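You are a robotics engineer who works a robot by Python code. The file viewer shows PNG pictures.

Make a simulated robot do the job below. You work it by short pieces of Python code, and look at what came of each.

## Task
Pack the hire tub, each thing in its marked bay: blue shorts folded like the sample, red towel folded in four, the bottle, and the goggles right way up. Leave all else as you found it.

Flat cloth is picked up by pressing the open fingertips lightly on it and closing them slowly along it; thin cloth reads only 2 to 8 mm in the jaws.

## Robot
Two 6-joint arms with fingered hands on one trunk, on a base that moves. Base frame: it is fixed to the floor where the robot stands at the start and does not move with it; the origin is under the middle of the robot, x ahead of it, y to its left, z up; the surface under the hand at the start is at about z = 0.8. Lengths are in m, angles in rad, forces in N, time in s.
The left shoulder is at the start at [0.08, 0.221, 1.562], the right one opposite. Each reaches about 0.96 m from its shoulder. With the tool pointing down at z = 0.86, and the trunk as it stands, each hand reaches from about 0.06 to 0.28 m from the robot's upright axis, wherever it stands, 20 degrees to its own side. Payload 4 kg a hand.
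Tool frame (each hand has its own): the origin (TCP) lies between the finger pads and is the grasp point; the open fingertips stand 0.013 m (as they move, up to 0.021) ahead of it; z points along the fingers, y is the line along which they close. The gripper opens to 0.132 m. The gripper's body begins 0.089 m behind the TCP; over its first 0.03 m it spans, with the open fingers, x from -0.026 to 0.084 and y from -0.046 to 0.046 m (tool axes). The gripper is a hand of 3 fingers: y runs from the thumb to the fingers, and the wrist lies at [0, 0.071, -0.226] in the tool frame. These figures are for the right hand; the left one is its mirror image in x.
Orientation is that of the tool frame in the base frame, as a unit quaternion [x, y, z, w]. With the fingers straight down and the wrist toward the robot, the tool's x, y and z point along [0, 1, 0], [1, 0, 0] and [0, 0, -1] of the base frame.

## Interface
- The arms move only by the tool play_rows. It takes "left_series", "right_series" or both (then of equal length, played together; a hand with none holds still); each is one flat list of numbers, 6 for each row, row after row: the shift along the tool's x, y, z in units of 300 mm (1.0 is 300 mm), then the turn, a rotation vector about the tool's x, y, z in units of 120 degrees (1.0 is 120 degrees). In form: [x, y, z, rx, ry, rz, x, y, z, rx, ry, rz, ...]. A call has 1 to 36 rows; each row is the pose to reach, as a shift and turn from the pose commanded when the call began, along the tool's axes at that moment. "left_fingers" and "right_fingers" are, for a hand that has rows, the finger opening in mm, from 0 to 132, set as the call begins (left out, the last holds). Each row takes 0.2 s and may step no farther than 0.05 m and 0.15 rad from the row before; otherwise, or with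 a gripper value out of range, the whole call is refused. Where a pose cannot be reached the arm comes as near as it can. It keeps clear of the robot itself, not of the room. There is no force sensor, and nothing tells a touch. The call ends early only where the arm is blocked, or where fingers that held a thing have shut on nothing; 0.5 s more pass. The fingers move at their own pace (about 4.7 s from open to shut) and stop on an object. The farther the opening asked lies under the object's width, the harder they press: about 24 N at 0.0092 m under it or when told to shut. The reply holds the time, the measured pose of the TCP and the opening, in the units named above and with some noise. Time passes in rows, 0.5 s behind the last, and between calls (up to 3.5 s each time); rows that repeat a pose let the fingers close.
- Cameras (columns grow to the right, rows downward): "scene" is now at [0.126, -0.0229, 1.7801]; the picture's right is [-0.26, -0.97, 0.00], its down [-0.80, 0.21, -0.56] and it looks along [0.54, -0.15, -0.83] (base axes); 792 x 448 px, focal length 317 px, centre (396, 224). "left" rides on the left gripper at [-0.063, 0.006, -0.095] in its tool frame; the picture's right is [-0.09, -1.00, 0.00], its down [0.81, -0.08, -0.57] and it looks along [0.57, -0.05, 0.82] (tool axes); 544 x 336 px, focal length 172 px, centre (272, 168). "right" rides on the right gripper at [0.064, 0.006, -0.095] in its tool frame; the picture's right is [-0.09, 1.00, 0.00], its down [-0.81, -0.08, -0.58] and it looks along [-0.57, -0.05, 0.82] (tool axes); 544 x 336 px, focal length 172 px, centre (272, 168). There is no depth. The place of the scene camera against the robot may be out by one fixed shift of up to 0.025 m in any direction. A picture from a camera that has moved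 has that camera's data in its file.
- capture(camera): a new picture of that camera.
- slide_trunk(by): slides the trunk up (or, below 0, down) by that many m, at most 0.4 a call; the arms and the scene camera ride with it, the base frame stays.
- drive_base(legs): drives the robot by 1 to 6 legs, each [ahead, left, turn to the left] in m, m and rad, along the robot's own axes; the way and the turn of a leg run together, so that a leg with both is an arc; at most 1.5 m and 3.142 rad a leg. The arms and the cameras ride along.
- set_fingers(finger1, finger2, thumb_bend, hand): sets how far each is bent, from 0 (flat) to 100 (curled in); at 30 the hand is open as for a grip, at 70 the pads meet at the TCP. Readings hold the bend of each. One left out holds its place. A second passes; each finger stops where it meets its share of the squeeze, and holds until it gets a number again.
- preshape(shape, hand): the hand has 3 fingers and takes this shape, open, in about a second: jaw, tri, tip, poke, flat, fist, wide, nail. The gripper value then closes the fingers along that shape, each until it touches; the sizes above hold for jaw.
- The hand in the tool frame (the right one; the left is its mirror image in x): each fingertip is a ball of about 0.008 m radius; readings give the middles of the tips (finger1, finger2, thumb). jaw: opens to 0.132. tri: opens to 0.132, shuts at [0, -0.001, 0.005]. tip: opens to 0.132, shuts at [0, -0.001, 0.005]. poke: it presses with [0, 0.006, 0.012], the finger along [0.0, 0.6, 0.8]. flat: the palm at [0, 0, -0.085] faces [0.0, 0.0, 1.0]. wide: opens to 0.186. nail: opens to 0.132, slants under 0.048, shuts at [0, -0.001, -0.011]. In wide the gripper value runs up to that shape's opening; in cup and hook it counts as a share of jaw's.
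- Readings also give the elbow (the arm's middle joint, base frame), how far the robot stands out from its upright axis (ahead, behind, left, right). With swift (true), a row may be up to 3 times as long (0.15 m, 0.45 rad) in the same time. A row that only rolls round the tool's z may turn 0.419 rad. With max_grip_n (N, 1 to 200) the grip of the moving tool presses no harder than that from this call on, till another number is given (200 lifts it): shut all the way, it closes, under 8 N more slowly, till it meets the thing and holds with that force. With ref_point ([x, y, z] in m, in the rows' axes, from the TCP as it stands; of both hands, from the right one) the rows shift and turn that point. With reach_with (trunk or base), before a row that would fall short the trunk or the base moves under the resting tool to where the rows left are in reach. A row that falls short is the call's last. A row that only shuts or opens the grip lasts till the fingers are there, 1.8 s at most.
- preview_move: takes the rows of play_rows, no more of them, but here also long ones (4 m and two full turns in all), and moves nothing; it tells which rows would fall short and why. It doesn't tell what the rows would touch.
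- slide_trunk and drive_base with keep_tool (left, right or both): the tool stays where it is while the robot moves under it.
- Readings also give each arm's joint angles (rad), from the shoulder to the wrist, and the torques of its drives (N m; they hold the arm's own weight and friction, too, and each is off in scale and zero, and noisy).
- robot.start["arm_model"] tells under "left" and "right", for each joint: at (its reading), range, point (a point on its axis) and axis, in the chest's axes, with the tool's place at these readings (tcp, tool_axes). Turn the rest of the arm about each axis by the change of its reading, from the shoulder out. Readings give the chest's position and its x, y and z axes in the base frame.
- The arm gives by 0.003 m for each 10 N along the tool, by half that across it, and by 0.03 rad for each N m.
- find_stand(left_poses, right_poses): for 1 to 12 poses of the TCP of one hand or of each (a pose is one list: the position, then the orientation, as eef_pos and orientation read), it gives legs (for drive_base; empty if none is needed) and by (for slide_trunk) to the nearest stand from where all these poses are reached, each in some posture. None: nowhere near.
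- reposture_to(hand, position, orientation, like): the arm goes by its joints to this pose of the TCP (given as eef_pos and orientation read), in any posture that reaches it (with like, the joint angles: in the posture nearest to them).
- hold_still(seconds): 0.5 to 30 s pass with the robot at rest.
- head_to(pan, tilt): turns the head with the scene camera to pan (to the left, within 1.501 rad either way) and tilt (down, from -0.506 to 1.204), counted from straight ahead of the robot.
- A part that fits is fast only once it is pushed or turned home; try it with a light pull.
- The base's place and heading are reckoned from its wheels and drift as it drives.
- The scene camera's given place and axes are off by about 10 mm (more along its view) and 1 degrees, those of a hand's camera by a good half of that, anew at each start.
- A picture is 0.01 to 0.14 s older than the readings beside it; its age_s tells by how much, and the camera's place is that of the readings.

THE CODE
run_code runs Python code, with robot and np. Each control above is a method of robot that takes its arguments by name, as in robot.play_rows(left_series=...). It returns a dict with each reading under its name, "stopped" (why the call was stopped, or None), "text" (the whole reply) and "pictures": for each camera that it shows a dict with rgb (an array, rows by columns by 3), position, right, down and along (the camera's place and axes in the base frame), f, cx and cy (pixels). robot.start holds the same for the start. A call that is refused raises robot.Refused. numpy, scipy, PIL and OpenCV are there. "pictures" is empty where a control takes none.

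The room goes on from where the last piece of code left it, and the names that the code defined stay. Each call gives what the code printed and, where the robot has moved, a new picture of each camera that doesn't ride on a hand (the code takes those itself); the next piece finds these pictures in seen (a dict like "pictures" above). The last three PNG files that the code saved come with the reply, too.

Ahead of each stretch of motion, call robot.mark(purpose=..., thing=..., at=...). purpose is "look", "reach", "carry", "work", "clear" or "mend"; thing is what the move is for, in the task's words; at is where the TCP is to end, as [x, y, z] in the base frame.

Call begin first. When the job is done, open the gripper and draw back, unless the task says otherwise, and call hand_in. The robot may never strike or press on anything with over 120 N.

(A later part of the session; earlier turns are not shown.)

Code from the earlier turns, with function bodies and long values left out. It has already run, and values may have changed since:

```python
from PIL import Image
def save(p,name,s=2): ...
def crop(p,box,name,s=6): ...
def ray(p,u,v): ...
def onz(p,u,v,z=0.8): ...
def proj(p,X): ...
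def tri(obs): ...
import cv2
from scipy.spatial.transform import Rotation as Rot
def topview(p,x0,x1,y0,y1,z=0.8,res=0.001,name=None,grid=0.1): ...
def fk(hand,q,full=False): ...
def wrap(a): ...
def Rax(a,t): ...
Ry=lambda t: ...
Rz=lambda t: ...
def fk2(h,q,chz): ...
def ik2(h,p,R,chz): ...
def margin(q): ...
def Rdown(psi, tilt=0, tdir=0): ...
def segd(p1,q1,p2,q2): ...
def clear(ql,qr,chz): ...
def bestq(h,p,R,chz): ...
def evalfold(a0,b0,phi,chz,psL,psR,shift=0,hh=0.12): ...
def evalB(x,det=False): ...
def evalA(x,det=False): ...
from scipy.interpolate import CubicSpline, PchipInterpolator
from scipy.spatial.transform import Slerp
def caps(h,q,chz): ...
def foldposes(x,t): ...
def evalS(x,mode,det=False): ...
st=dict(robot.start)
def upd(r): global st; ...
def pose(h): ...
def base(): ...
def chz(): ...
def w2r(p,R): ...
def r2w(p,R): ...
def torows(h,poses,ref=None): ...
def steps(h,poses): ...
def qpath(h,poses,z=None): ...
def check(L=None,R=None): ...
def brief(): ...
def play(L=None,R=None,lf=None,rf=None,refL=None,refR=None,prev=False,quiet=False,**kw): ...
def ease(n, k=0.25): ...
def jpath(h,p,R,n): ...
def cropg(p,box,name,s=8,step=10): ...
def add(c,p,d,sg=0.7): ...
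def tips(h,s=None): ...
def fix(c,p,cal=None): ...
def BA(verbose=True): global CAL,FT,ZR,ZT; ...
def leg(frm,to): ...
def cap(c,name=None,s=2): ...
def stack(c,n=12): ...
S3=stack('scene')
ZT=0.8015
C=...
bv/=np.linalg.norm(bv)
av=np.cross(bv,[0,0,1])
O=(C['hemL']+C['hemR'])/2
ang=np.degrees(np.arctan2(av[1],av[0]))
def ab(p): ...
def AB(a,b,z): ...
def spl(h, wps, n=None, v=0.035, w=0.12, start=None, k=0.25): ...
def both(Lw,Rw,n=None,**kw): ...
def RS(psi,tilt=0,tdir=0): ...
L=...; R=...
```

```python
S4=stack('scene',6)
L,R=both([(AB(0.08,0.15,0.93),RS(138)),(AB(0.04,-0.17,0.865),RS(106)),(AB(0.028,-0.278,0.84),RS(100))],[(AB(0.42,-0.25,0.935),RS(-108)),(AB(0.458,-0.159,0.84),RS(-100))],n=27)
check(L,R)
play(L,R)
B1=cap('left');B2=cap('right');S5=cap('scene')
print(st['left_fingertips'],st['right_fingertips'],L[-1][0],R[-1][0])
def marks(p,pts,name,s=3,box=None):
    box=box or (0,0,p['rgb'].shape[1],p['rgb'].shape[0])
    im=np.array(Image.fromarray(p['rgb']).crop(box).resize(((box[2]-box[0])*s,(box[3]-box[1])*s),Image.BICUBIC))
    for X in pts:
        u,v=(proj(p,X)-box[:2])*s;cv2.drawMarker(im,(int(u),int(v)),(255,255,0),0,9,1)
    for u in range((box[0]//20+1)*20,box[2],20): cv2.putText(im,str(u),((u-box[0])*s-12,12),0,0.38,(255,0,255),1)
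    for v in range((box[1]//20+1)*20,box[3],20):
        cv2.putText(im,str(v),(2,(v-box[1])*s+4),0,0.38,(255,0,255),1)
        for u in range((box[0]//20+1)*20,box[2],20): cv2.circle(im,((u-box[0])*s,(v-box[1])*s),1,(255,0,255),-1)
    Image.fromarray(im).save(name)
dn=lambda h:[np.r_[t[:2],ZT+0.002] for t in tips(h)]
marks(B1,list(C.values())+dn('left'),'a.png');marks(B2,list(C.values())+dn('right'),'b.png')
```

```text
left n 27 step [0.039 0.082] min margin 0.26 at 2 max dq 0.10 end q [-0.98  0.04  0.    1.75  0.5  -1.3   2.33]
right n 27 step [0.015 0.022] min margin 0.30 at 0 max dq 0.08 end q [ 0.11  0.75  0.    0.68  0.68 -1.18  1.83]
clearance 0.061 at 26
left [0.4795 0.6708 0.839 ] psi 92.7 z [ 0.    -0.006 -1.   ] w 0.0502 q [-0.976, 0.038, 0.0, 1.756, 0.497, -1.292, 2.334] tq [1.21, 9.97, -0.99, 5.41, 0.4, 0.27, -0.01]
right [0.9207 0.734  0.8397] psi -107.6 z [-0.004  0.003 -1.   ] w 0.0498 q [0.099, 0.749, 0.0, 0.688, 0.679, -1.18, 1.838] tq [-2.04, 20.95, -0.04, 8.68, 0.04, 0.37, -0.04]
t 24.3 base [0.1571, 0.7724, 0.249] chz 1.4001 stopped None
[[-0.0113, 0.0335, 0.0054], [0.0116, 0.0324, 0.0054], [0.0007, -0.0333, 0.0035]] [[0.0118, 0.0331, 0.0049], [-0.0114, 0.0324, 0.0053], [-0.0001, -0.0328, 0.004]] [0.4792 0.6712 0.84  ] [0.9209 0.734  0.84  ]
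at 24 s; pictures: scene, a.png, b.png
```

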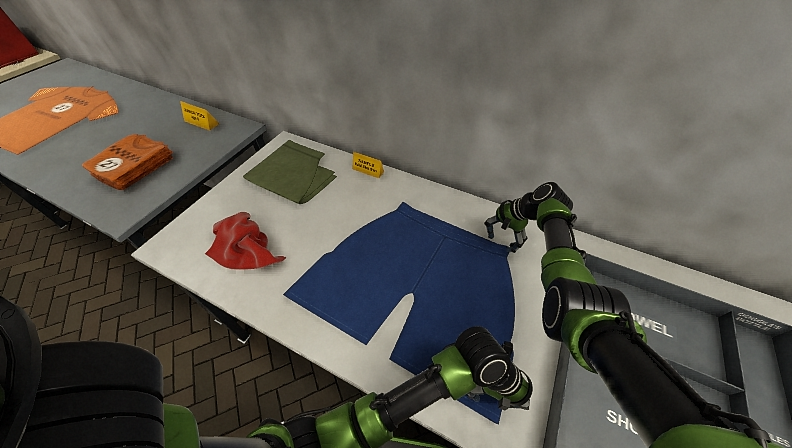

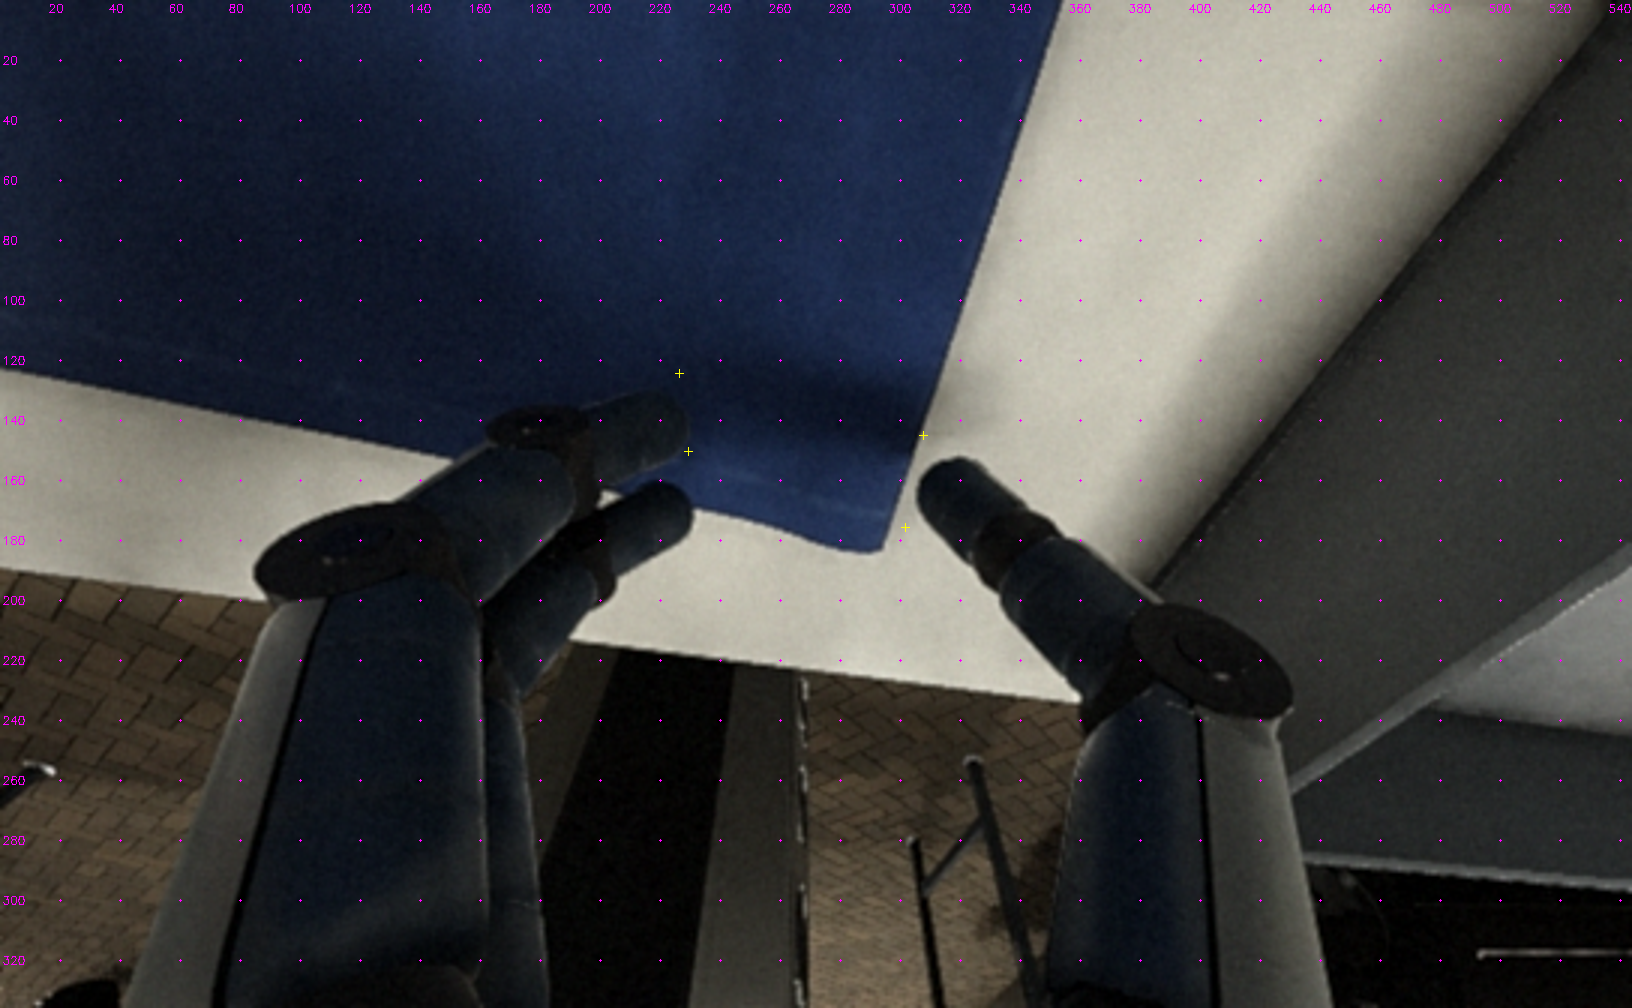

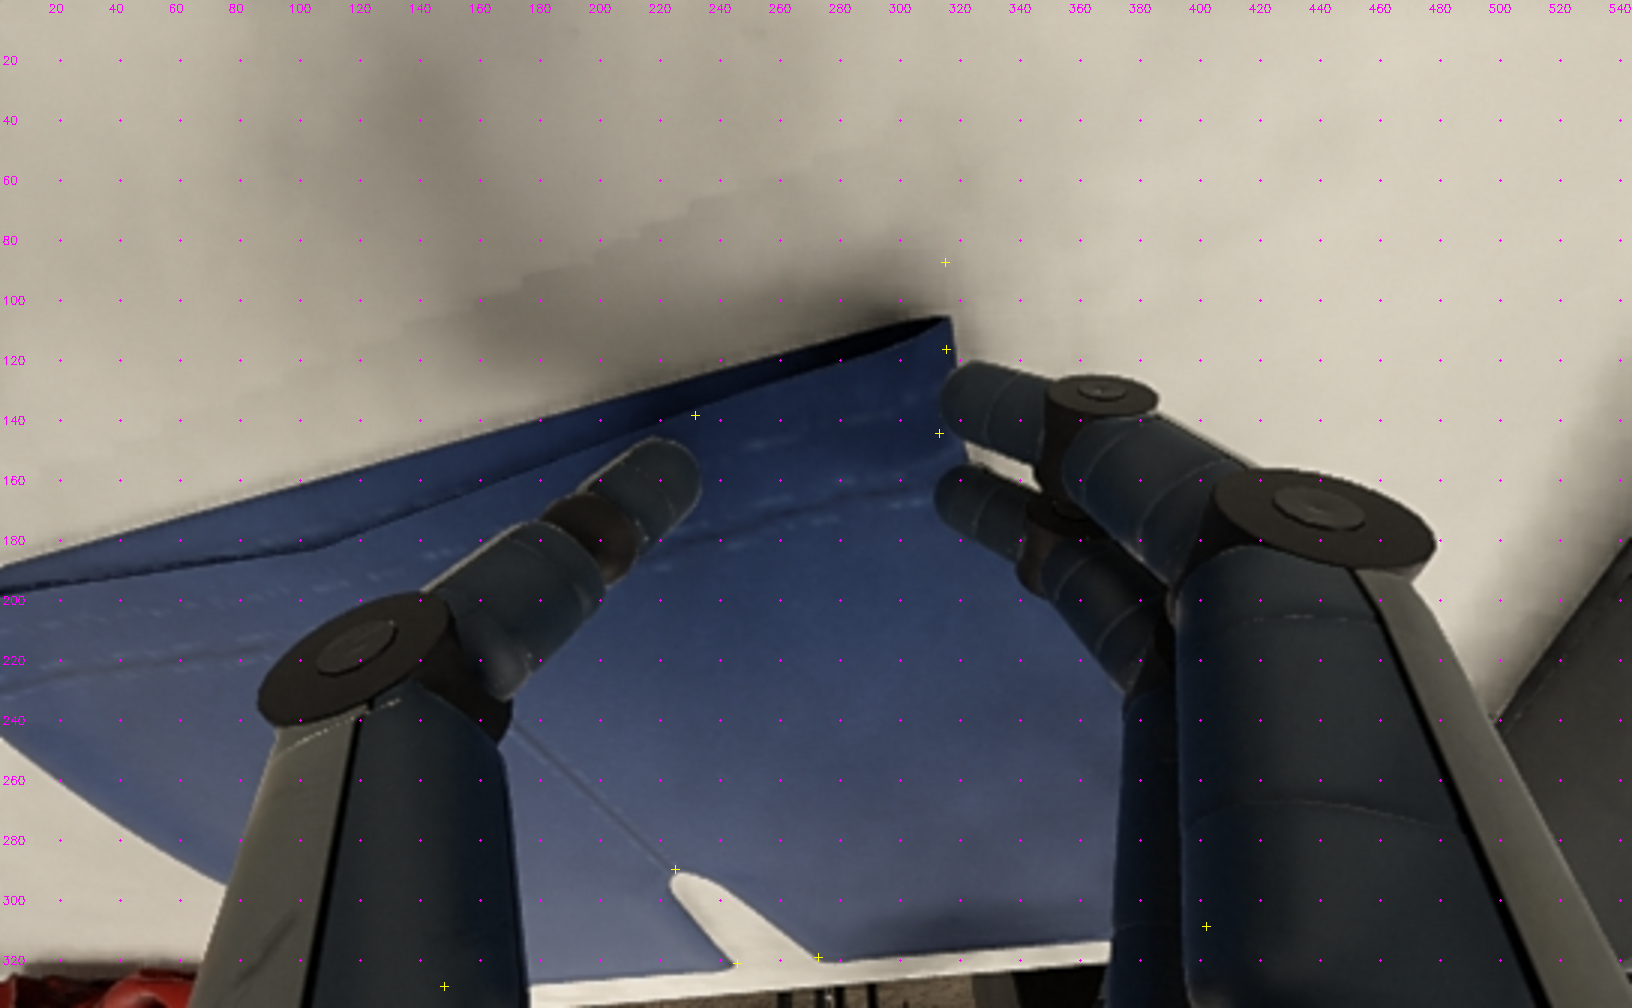

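```python
print(tri([(B1,294.5,182.7),(S3,483.3,433)]));print(tri([(B2,316.5,105.5),(S3,498,274)]))
print(tri([(B2,227,291),(S3,409.5,315.5)]),tri([(B2,272.5,320.5),(S3,390,375.6)]))
for z in [0.8015,0.806,0.81]: print(z,ab(onz(B1,294.5,182.7,z)),ab(onz(B1,340,40,z)),ab(onz(B1,100,140,z)),ab(onz(B2,316.5,105.5,z)),ab(onz(B2,100,165,z)))
# table edge seen by left camera against scene camera
for z in [0.795,0.8,0.805,0.81]:
    e=[ab(onz(B1,200,214.5,z)),ab(onz(B1,350,233,z)),ab(onz(B1,20,191.5,z))];s=[ab(onz(S3,300,364,z)),ab(onz(S3,420,433,z))]
    print(z,[round(x[0]-np.interp(x[1],[s[1][1]-1,s[0][1]],[s[1][0]-(s[0][0]-s[1][0])/(s[0][1]-s[1][1]),s[0][0]]),4) for x in e])
cropg(S4,(275,195,525,430),'c2.png',5)
```

```text
(array([0.4456, 0.6393, 0.8124]), [array([3.3, 0.5]), array([-1.2, -0.4])])
(array([0.9334, 0.6966, 0.8151]), [array([ 1.7, -0.6]), array([-0.3, -0.1])])
(array([0.6722, 0.9293, 0.8055]), [array([-0.8,  0.2]), array([0.3, 0.4])]) (array([0.4813, 0.9178, 0.8059]), [array([ 0.3, -0. ]), array([-0.2, -0.2])])
0.8015 [-0.0099 -0.3151  0.8015] [ 0.1048 -0.3035  0.8015] [-0.0079 -0.1439  0.8015] [ 0.4706 -0.1956  0.8015] [0.4699 0.0002 0.8015]
0.806 [-0.0064 -0.3133  0.806 ] [ 0.1043 -0.3021  0.806 ] [-0.0045 -0.148   0.806 ] [ 0.4721 -0.1949  0.806 ] [ 0.4714 -0.006   0.806 ]
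0.81 [-0.0033 -0.3117  0.81  ] [ 0.1039 -0.3009  0.81  ] [-0.0015 -0.1517  0.81  ] [ 0.4734 -0.1942  0.81  ] [ 0.4728 -0.0114  0.81  ]
0.795 [np.float64(-0.0135), np.float64(-0.0139), np.float64(-0.0117)]
0.8 [np.float64(-0.0063), np.float64(-0.0067), np.float64(-0.0047)]
0.805 [np.float64(0.0008), np.float64(0.0004), np.float64(0.0024)]
0.81 [np.float64(0.0079), np.float64(0.0075), np.float64(0.0094)]
at 24 s; pictures: c2.png
```

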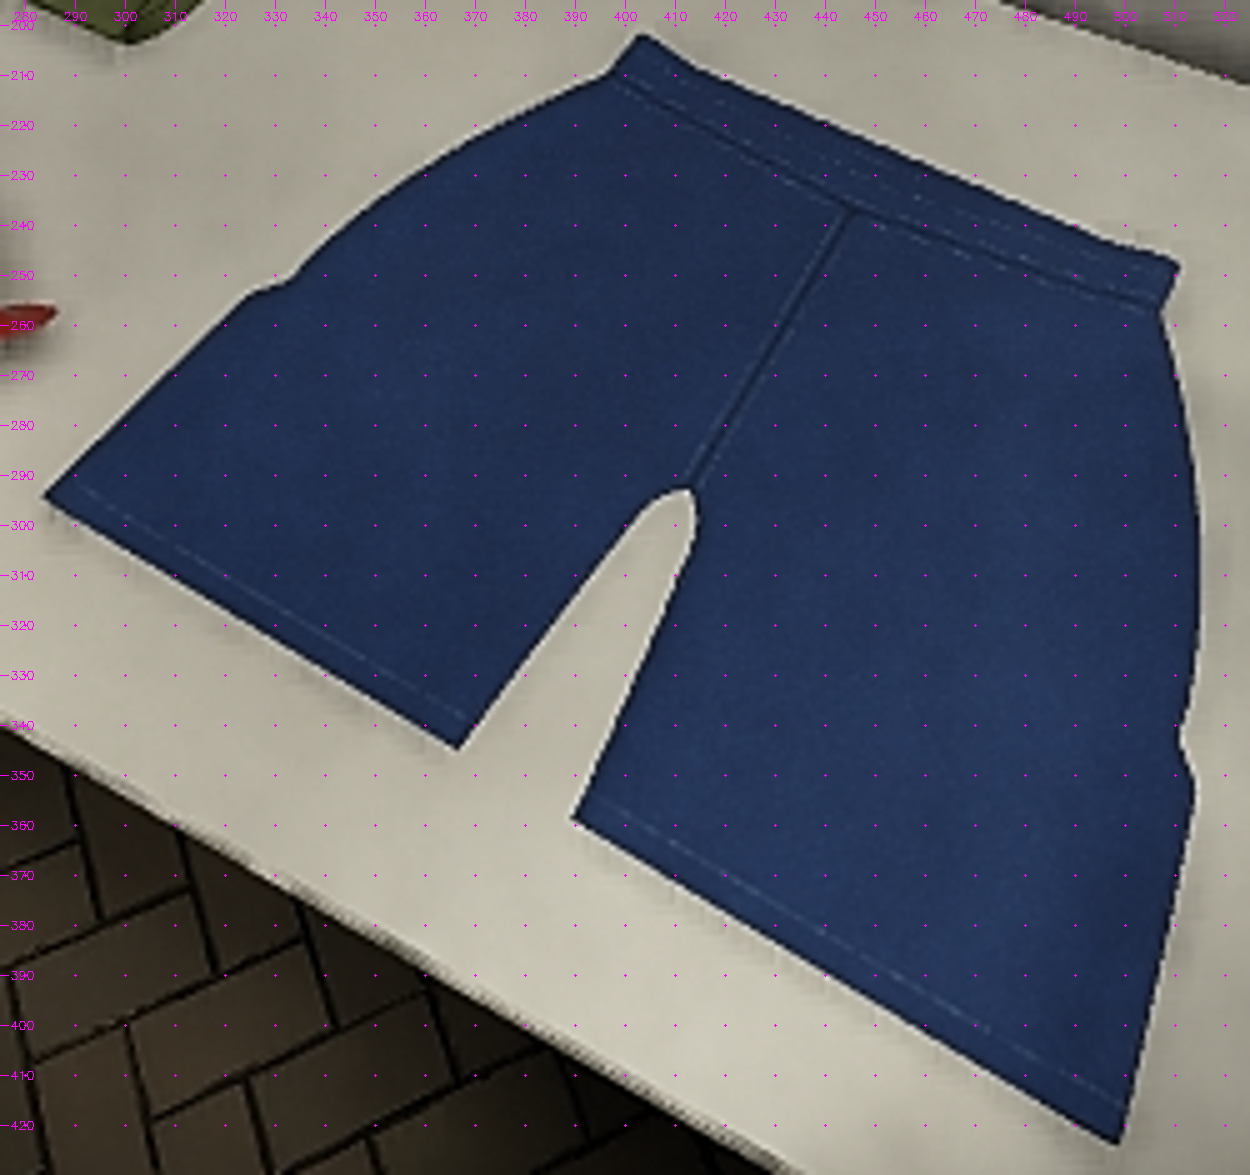

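```python
CMD={'left':L[-1],'right':R[-1]}
def run(L=None,R=None,**kw):
    r=play(L,R,refL=CMD['left'],refR=CMD['right'],**kw)
    if kw.get('prev'): return r
    for h,ps in (('left',L),('right',R)):
        if ps is not None:
            CMD[h]=ps[-1] if r['stopped'] is None else pose(h)
            if not kw.get('quiet'): print(h,'meas-cmd mm',((pose(h)[0]-ps[-1][0])*1000).round(1),'rot',Rot.from_matrix(pose(h)[1]@ps[-1][1].T).as_rotvec().round(3))
    return r
def spl2(h,wps,n=None,**kw): return spl(h,wps,n,start=CMD[h],**kw)
def both(Lw,Rw,n=None,**kw):
    n=n or max(len(spl2('left',Lw,**kw)),len(spl2('right',Rw,**kw)));return spl2('left',Lw,n,**kw),spl2('right',Rw,n,**kw)
GL=(AB(0.028,-0.283,0.816),RS(100,4,100));GR=(AB(0.445,-0.169,0.8155),RS(-100,2,80))
robot.mark(purpose="reach",thing="blue shorts",at=[float(v) for v in GL[0]])
L,R=both([(GL[0]+[0,0,0.008],GL[1]),GL],[(GR[0]+[0,0,0.008],GR[1]),GR],n=6)
check(L,R);run(L,R)
print(st['left_fingertips'],st['right_fingertips']);print(np.array(tips('left'))[:,2]-0.008,np.array(tips('right'))[:,2]-0.008)
B1=cap('left');B2=cap('right');marks(B1,[],'a.png',4,(120,60,420,260));marks(B2,[],'b.png',4,(120,60,420,260))
```

```text
left n 6 step [0.005 0.019] min margin 0.64 at 3 max dq 0.02 end q [-1.02  0.08  0.    1.65  0.44 -1.27  2.35]
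right n 6 step [0.007 0.009] min margin 0.36 at 5 max dq 0.04 end q [ 0.13  0.69  0.    0.71  0.73 -1.16  1.77]
clearance 0.041 at 3
left [0.4785 0.6658 0.8164] psi 92.6 z [-0.006  0.066 -0.998] w 0.0502 q [-1.014, 0.073, 0.0, 1.66, 0.438, -1.272, 2.354] tq [1.59, 10.03, -0.8, 4.41, 0.05, 0.3, -0.07]
right [0.9056 0.7259 0.8163] psi -107.5 z [ 0.009  0.031 -0.999] w 0.0498 q [0.119, 0.684, 0.0, 0.726, 0.719, -1.164, 1.791] tq [-1.46, 19.54, -0.42, 7.23, -0.03, 0.38, -0.1]
t 26.1 base [0.1571, 0.7724, 0.249] chz 1.4002 stopped None
left meas-cmd mm [-0.  -0.4  0.4] rot [-0.004  0.002  0.   ]
right meas-cmd mm [-1.1  0.1  0.8] rot [-0.002  0.002 -0.002]
[[-0.0113, 0.0335, 0.0054], [0.0116, 0.0324, 0.0054], [0.0007, -0.0333, 0.0035]] [[0.0118, 0.0331, 0.0049], [-0.0114, 0.0324, 0.0053], [0.0003, -0.034, 0.0044]]
[0.8052 0.8052 0.8027] [0.8023 0.802  0.805 ]
at 26 s; pictures: scene, a.png, b.png
```

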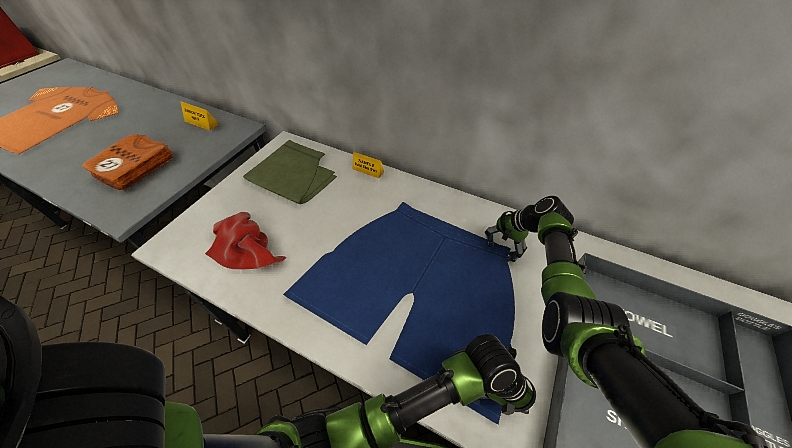

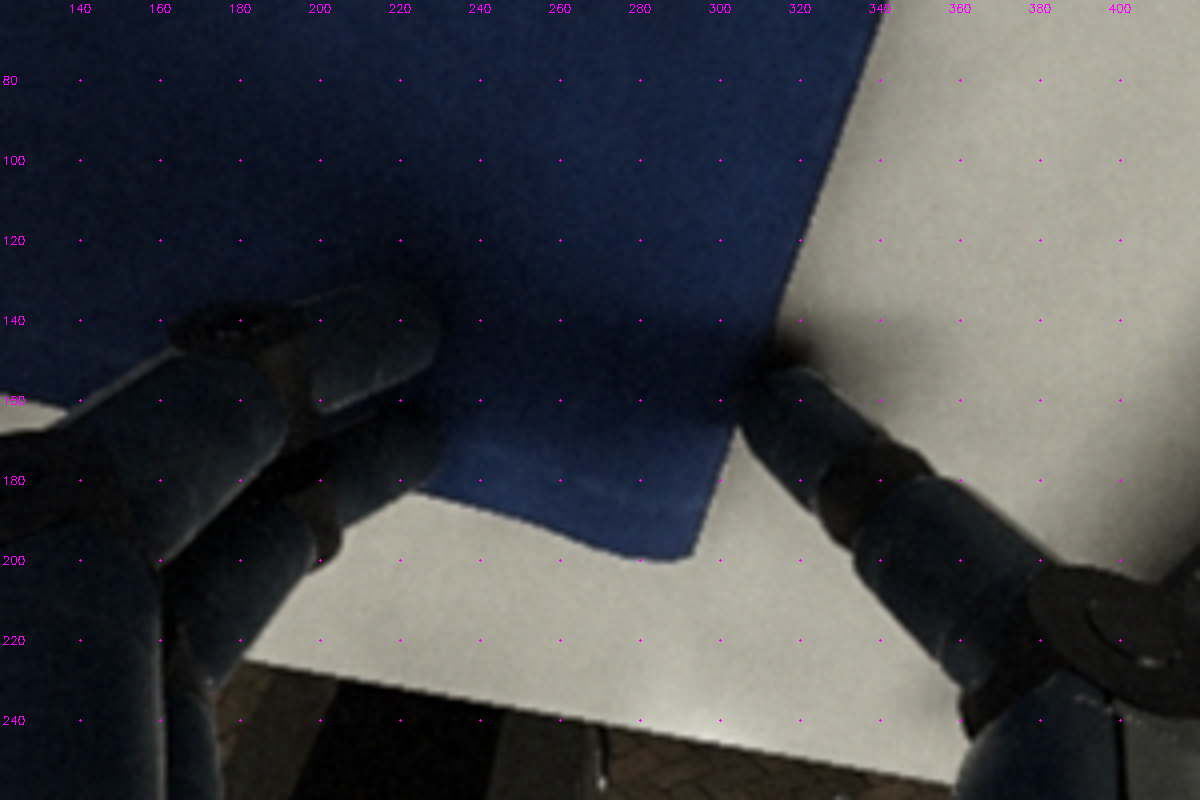

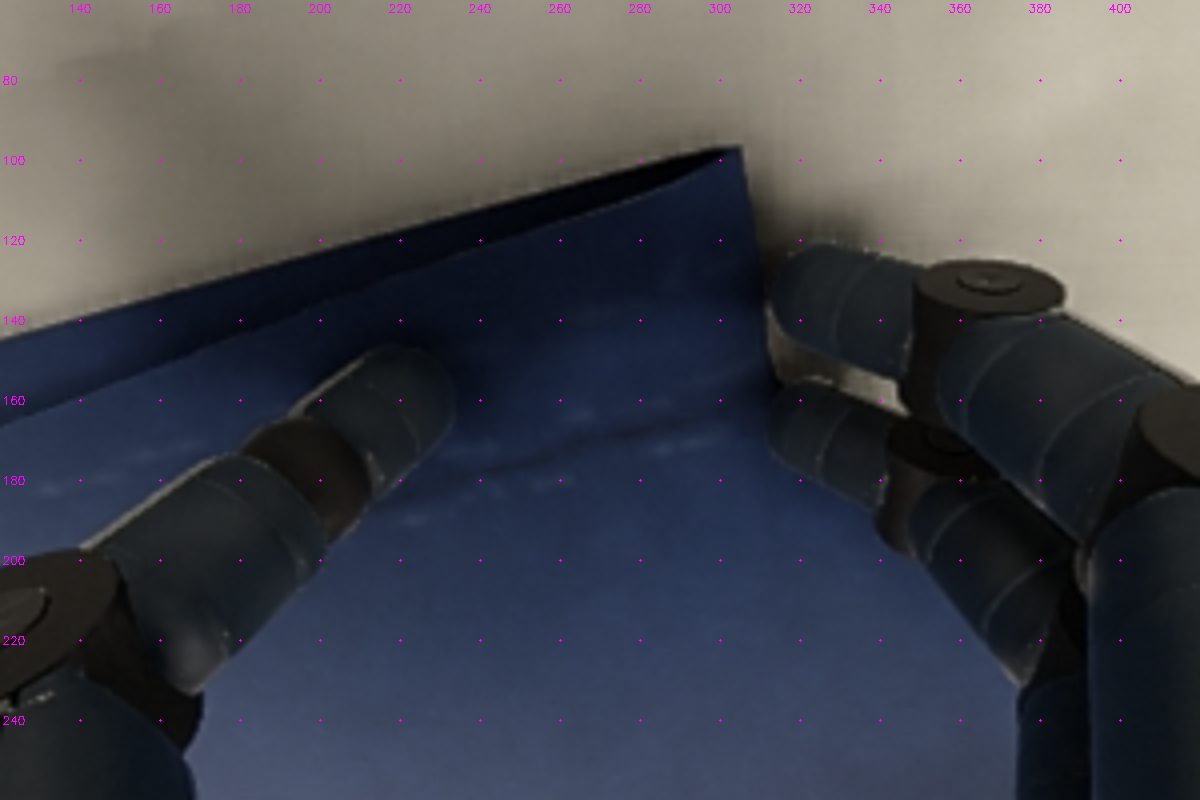

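```python
dz=np.array([0,0,1.])
L=[(GL[0]-0.003*dz,GL[1])]*11;R=[(GR[0]-0.002*dz,GR[1])]*11
run(L,R,lf=0,rf=0)
print(st['left_fingertips'],st['right_fingertips']);print(np.array(tips('left'))[:,2]-0.008,np.array(tips('right'))[:,2]-0.008)
B1=cap('left');B2=cap('right');marks(B1,[],'a.png',4,(120,60,420,260));marks(B2,[],'b.png',4,(120,60,420,260))
```

```text
left [0.4791 0.6656 0.8149] psi 92.6 z [-0.002  0.068 -0.998] w 0.0011 q [-1.014, 0.075, 0.0, 1.653, 0.435, -1.269, 2.353] tq [-0.03, 8.33, -0.99, 3.32, 0.54, -0.06, 0.19]
right [0.9062 0.7257 0.8163] psi -107.5 z [ 0.011  0.035 -0.999] w 0.0 q [0.12, 0.688, 0.0, 0.717, 0.726, -1.161, 1.78] tq [-1.97, 18.03, -0.16, 7.03, -0.28, 0.65, -0.19]
t 28.9 base [0.1571, 0.7724, 0.249] chz 1.4001 stopped None
left meas-cmd mm [ 0.6 -0.6  1.9] rot [-0.002 -0.002  0.   ]
right meas-cmd mm [-0.5 -0.1  2.8] rot [ 0.001 -0.001 -0.002]
[[-0.0125, 0.0043, 0.0033], [0.0119, 0.0062, 0.0051], [0.0009, -0.01, 0.0032]] [[0.0125, 0.0037, 0.0071], [-0.0121, 0.0048, 0.0063], [0.0005, -0.0147, 0.0038]]
[0.8039 0.8022 0.803 ] [0.8011 0.8018 0.805 ]
at 29 s; pictures: scene, a.png, b.png
```

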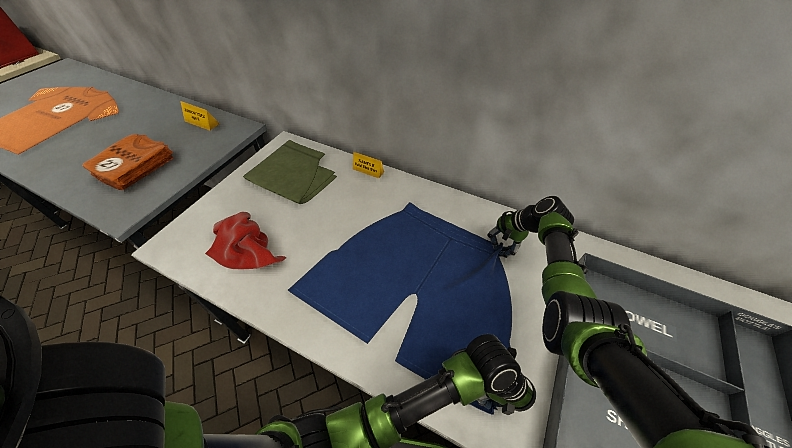

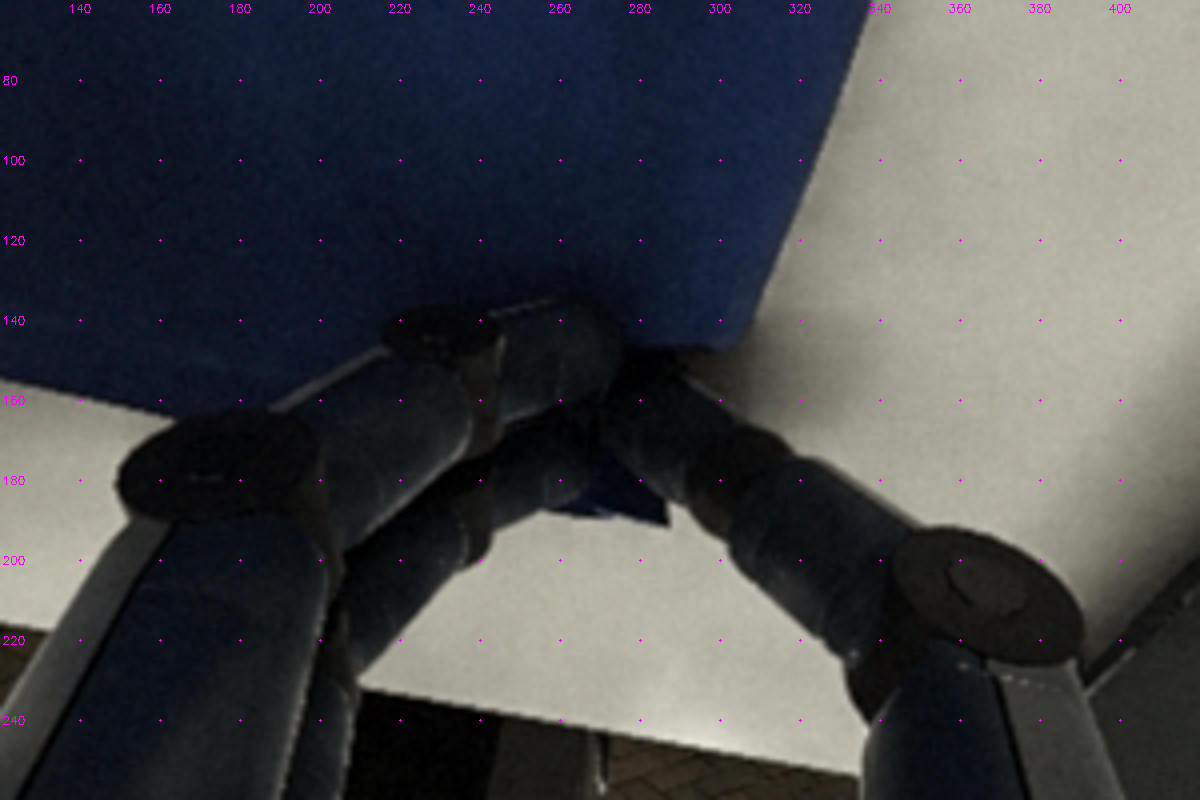

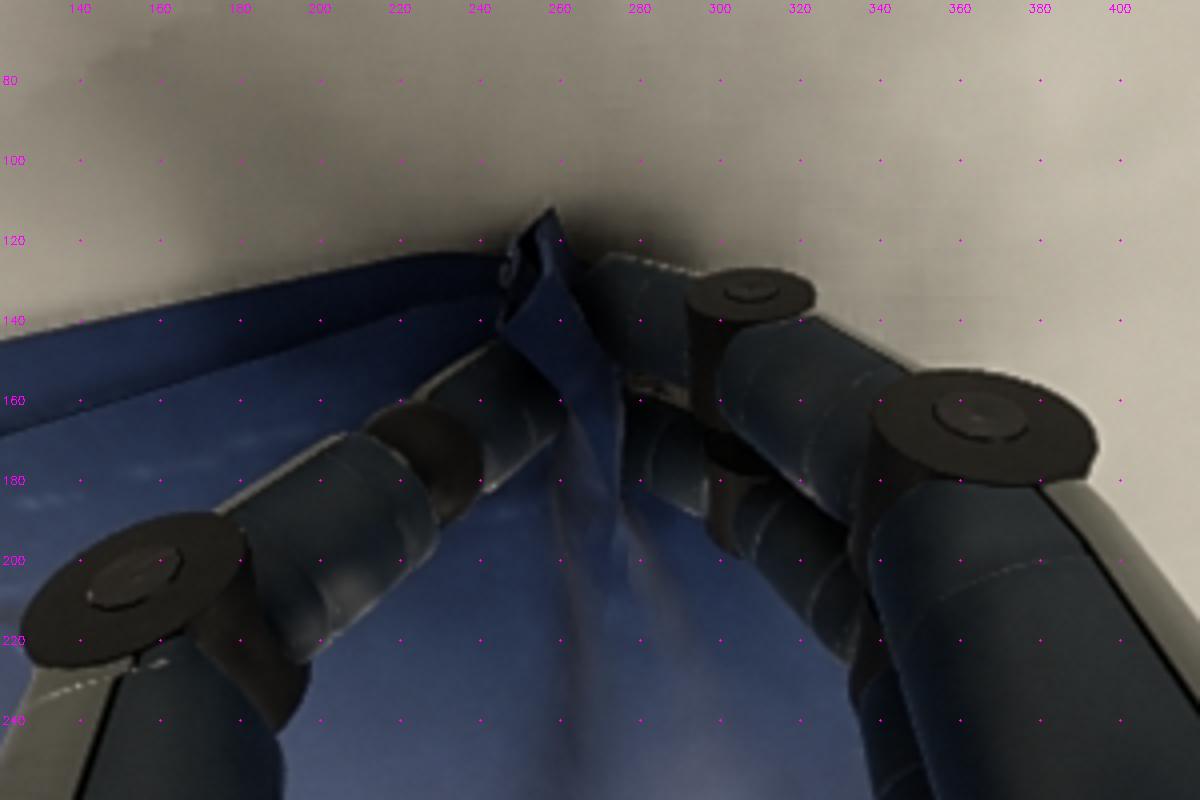

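```python
ZT=0.802
S6=cap('scene')
for k,(u,v) in dict(hemL=(288.5,290.5),hemLi=(370,342),hemRi=(396,361),waistL=(410.5,202.5),crotch=(415,294)).items():print(k,ab(onz(S6,u,v,0.808)))
cl=-0.02
L,R=both([(AB(0.028,-0.27,0.835),RS(100,4,100)),(AB(0.028,cl-0.2,0.88),RS(100,8,-90)),(AB(0.028,cl-0.11,0.965),RS(100,18,-90))],
         [(AB(0.445,-0.165,0.828),RS(-100,2,80)),(AB(0.445,cl-0.13,0.858),RS(-100)),(AB(0.445,cl-0.105,0.89),RS(-100,5,-60))],n=13)
check(L,R);print([round(np.linalg.norm(l[0]-r[0]),3) for l,r in zip(L,R)])
robot.mark(purpose="work",thing="blue shorts",at=[float(v) for v in L[-1][0]])
run(L,R)
B1=cap('left','a.png');B2=cap('right','b.png');S7=cap('scene');crop(S7,(260,160,600,448),'c.png',4)
```

```text
hemL [0.0144 0.3121 0.808 ]
hemLi [0.0089 0.0296 0.808 ]
hemRi [ 0.0021 -0.052   0.808 ]
waistL [0.4933 0.1726 0.808 ]
crotch [ 0.1871 -0.0077  0.808 ]
left n 13 step [0.02 0.06] min margin 0.29 at 12 max dq 0.08 end q [-0.41 -0.07  0.    2.16  1.   -1.72  2.15]
right n 13 step [0.008 0.017] min margin 0.36 at 0 max dq 0.03 end q [ 0.02  0.69  0.    0.95  0.53 -1.28  2.03]
clearance 0.044 at 1
[np.float64(0.432), np.float64(0.43), np.float64(0.428), np.float64(0.426), np.float64(0.424), np.float64(0.423), np.float64(0.422), np.float64(0.422), np.float64(0.422), np.float64(0.422), np.float64(0.423), np.float64(0.423), np.float64(0.424)]
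left [0.4979 0.8179 0.9638] psi 93.3 z [-0.04  -0.307 -0.951] w 0.0006 q [-0.407, -0.08, 0.0, 2.164, 1.0, -1.709, 2.154] tq [0.37, 6.98, -0.85, 5.66, 0.66, 0.36, 0.05]
right [0.911  0.7698 0.8895] psi -107.5 z [ 0.028 -0.079 -0.996] w 0.001 q [0.009, 0.684, 0.0, 0.96, 0.531, -1.288, 2.033] tq [-1.39, 20.97, -0.47, 9.49, 0.09, 0.7, -0.12]
t 33.0 base [0.1571, 0.7724, 0.249] chz 1.4001 stopped None
left meas-cmd mm [-0.3 -0.  -1.2] rot [-0.001  0.001  0.003]
right meas-cmd mm [-1.4  0.4 -0.5] rot [ 0.001  0.005 -0.   ]
at 33 s; pictures: scene, a.png, b.png, c.png
```

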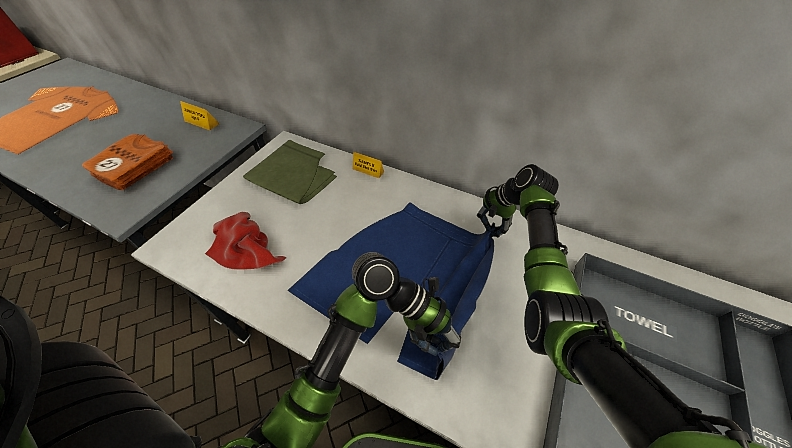

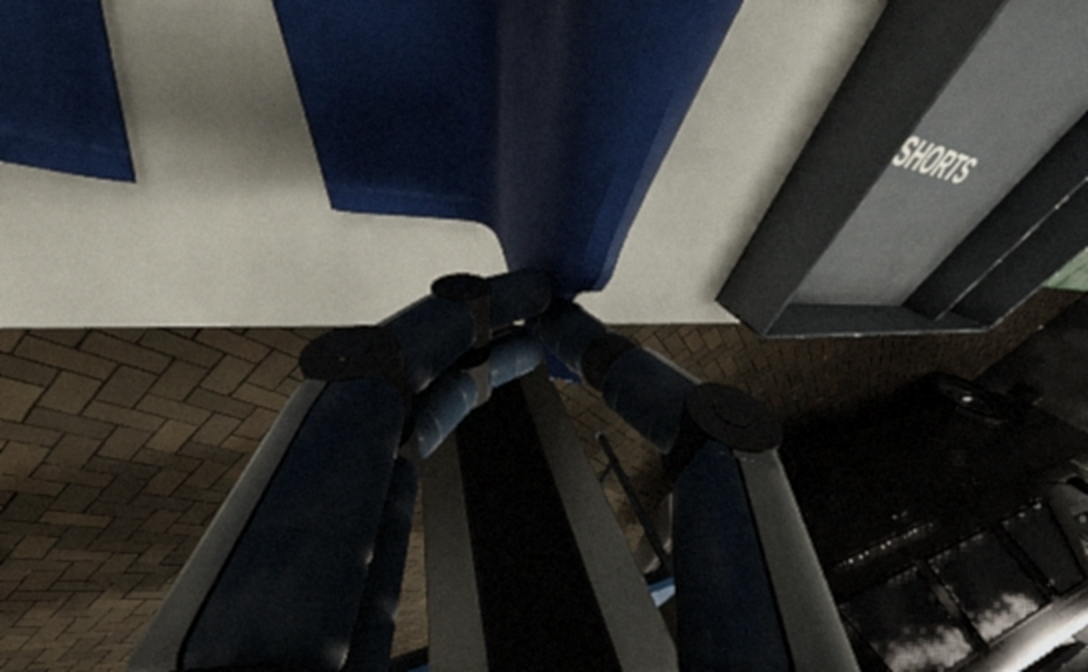

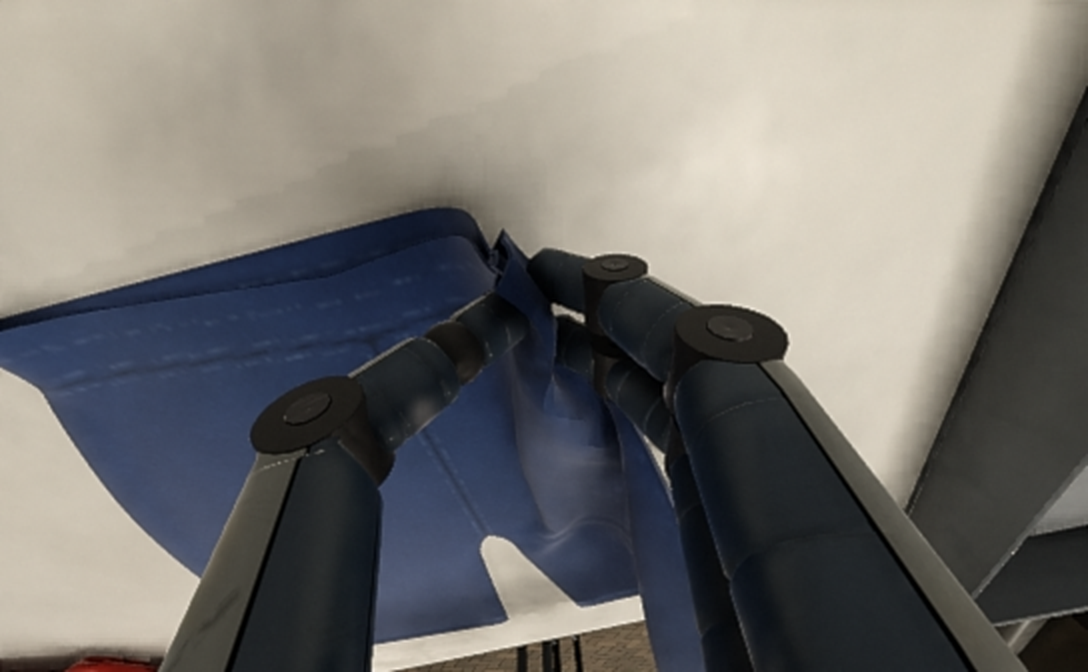

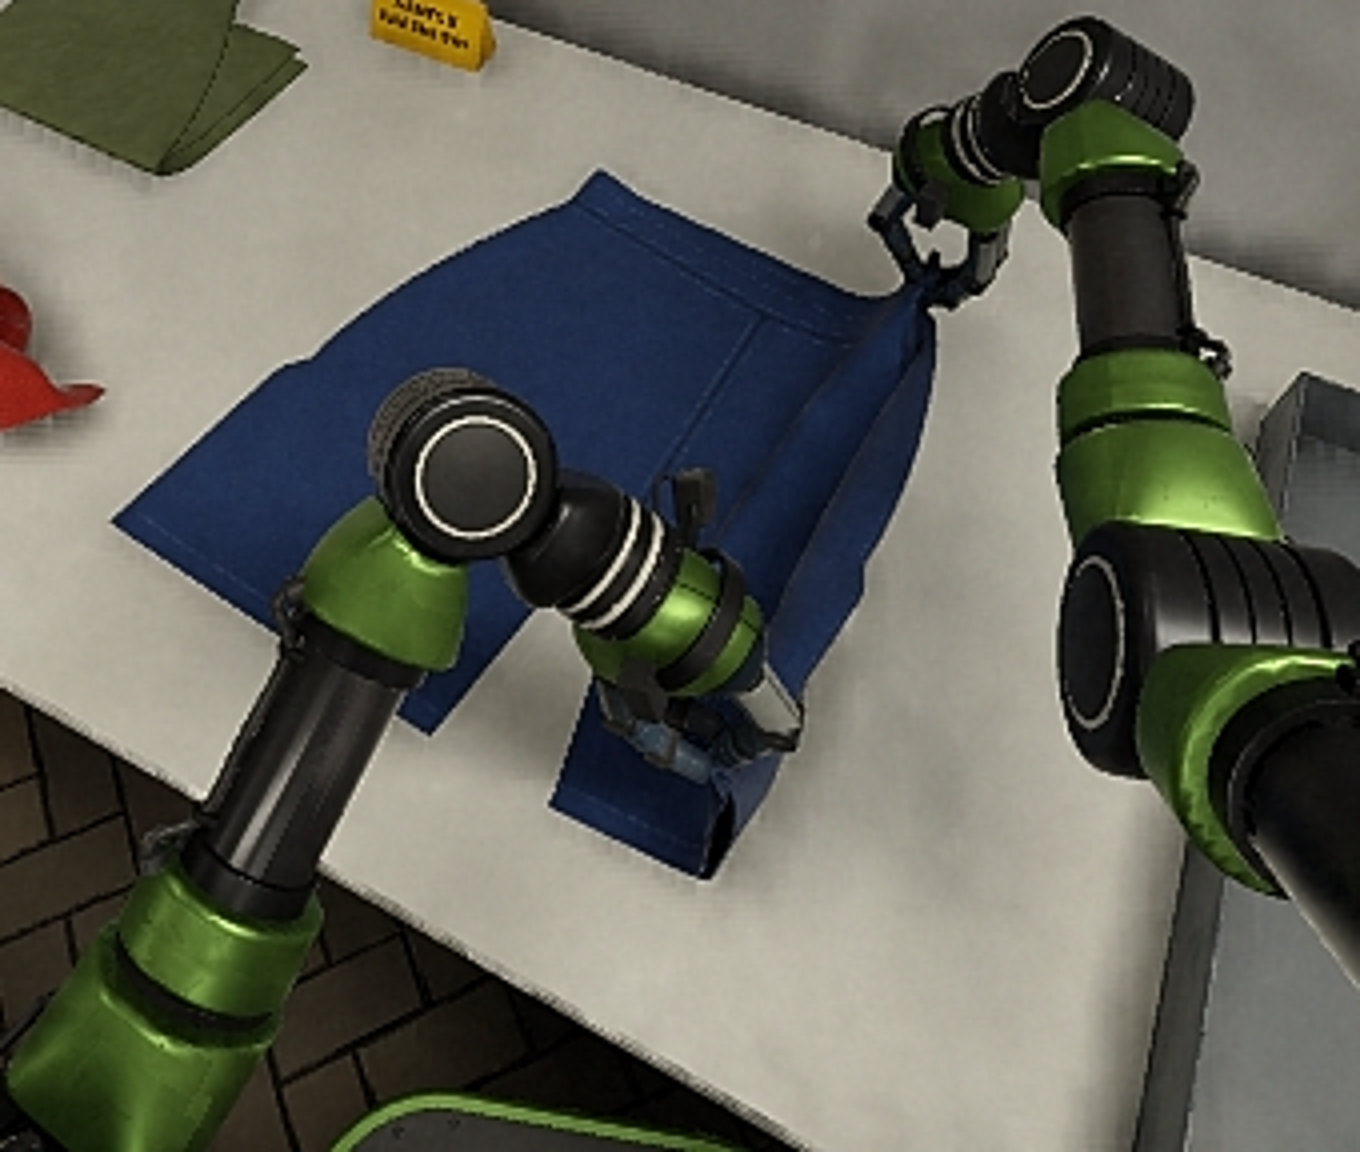

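```python
def drive(to,**kw):
    b=st['robot x, y, heading'];loc={h:w2r(*CMD[h]) for h in CMD}
    tos=to if isinstance(to[0],(list,tuple,np.ndarray)) else [to];legs=[]
    for t in tos: legs.append(leg(b,t));b=t
    r=upd(robot.drive_base(legs=legs,**kw))
    for h in CMD: CMD[h]=r2w(*loc[h]) if kw.get('keep_tool') not in (h,'both') else pose(h)
    brief();print([((pose(h)[0]-CMD[h][0])*1000).round(1) for h in CMD]);return r
b=st['robot x, y, heading'];t=np.array(b[:2])+0.21*bv[:2]
robot.mark(purpose="work",thing="blue shorts",at=[float(v) for v in CMD['left'][0]+0.21*bv])
drive([t[0],t[1],b[2]])
B1=cap('left','a.png');B2=cap('right','b.png');S8=cap('scene');marks(S8,[],'c.png',4,(300,160,620,448))
print(ab(pose('left')[0]),ab(pose('right')[0]))
```

```text
left [0.5258 1.0319 0.9642] psi 93.4 z [-0.04  -0.305 -0.951] w 0.0006 q [-0.408, -0.082, 0.0, 2.166, 1.0, -1.709, 2.155] tq [0.67, 7.94, -1.07, 4.86, 0.72, 0.25, 0.05]
right [0.9395 0.9856 0.8897] psi -107.3 z [ 0.032 -0.082 -0.996] w 0.001 q [0.007, 0.684, 0.0, 0.962, 0.527, -1.286, 2.033] tq [-1.35, 22.14, -0.29, 9.21, 0.04, 0.8, -0.21]
t 35.5 base [0.187, 0.9883, 0.247] chz 1.4001 stopped None
[array([-2.4, -1.3, -0.8]), array([-2.8,  1.8, -0.3])]
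[0.028  0.0857 0.9642] [0.4442 0.0929 0.8897]
at 36 s; pictures: scene, a.png, b.png, c.png
```

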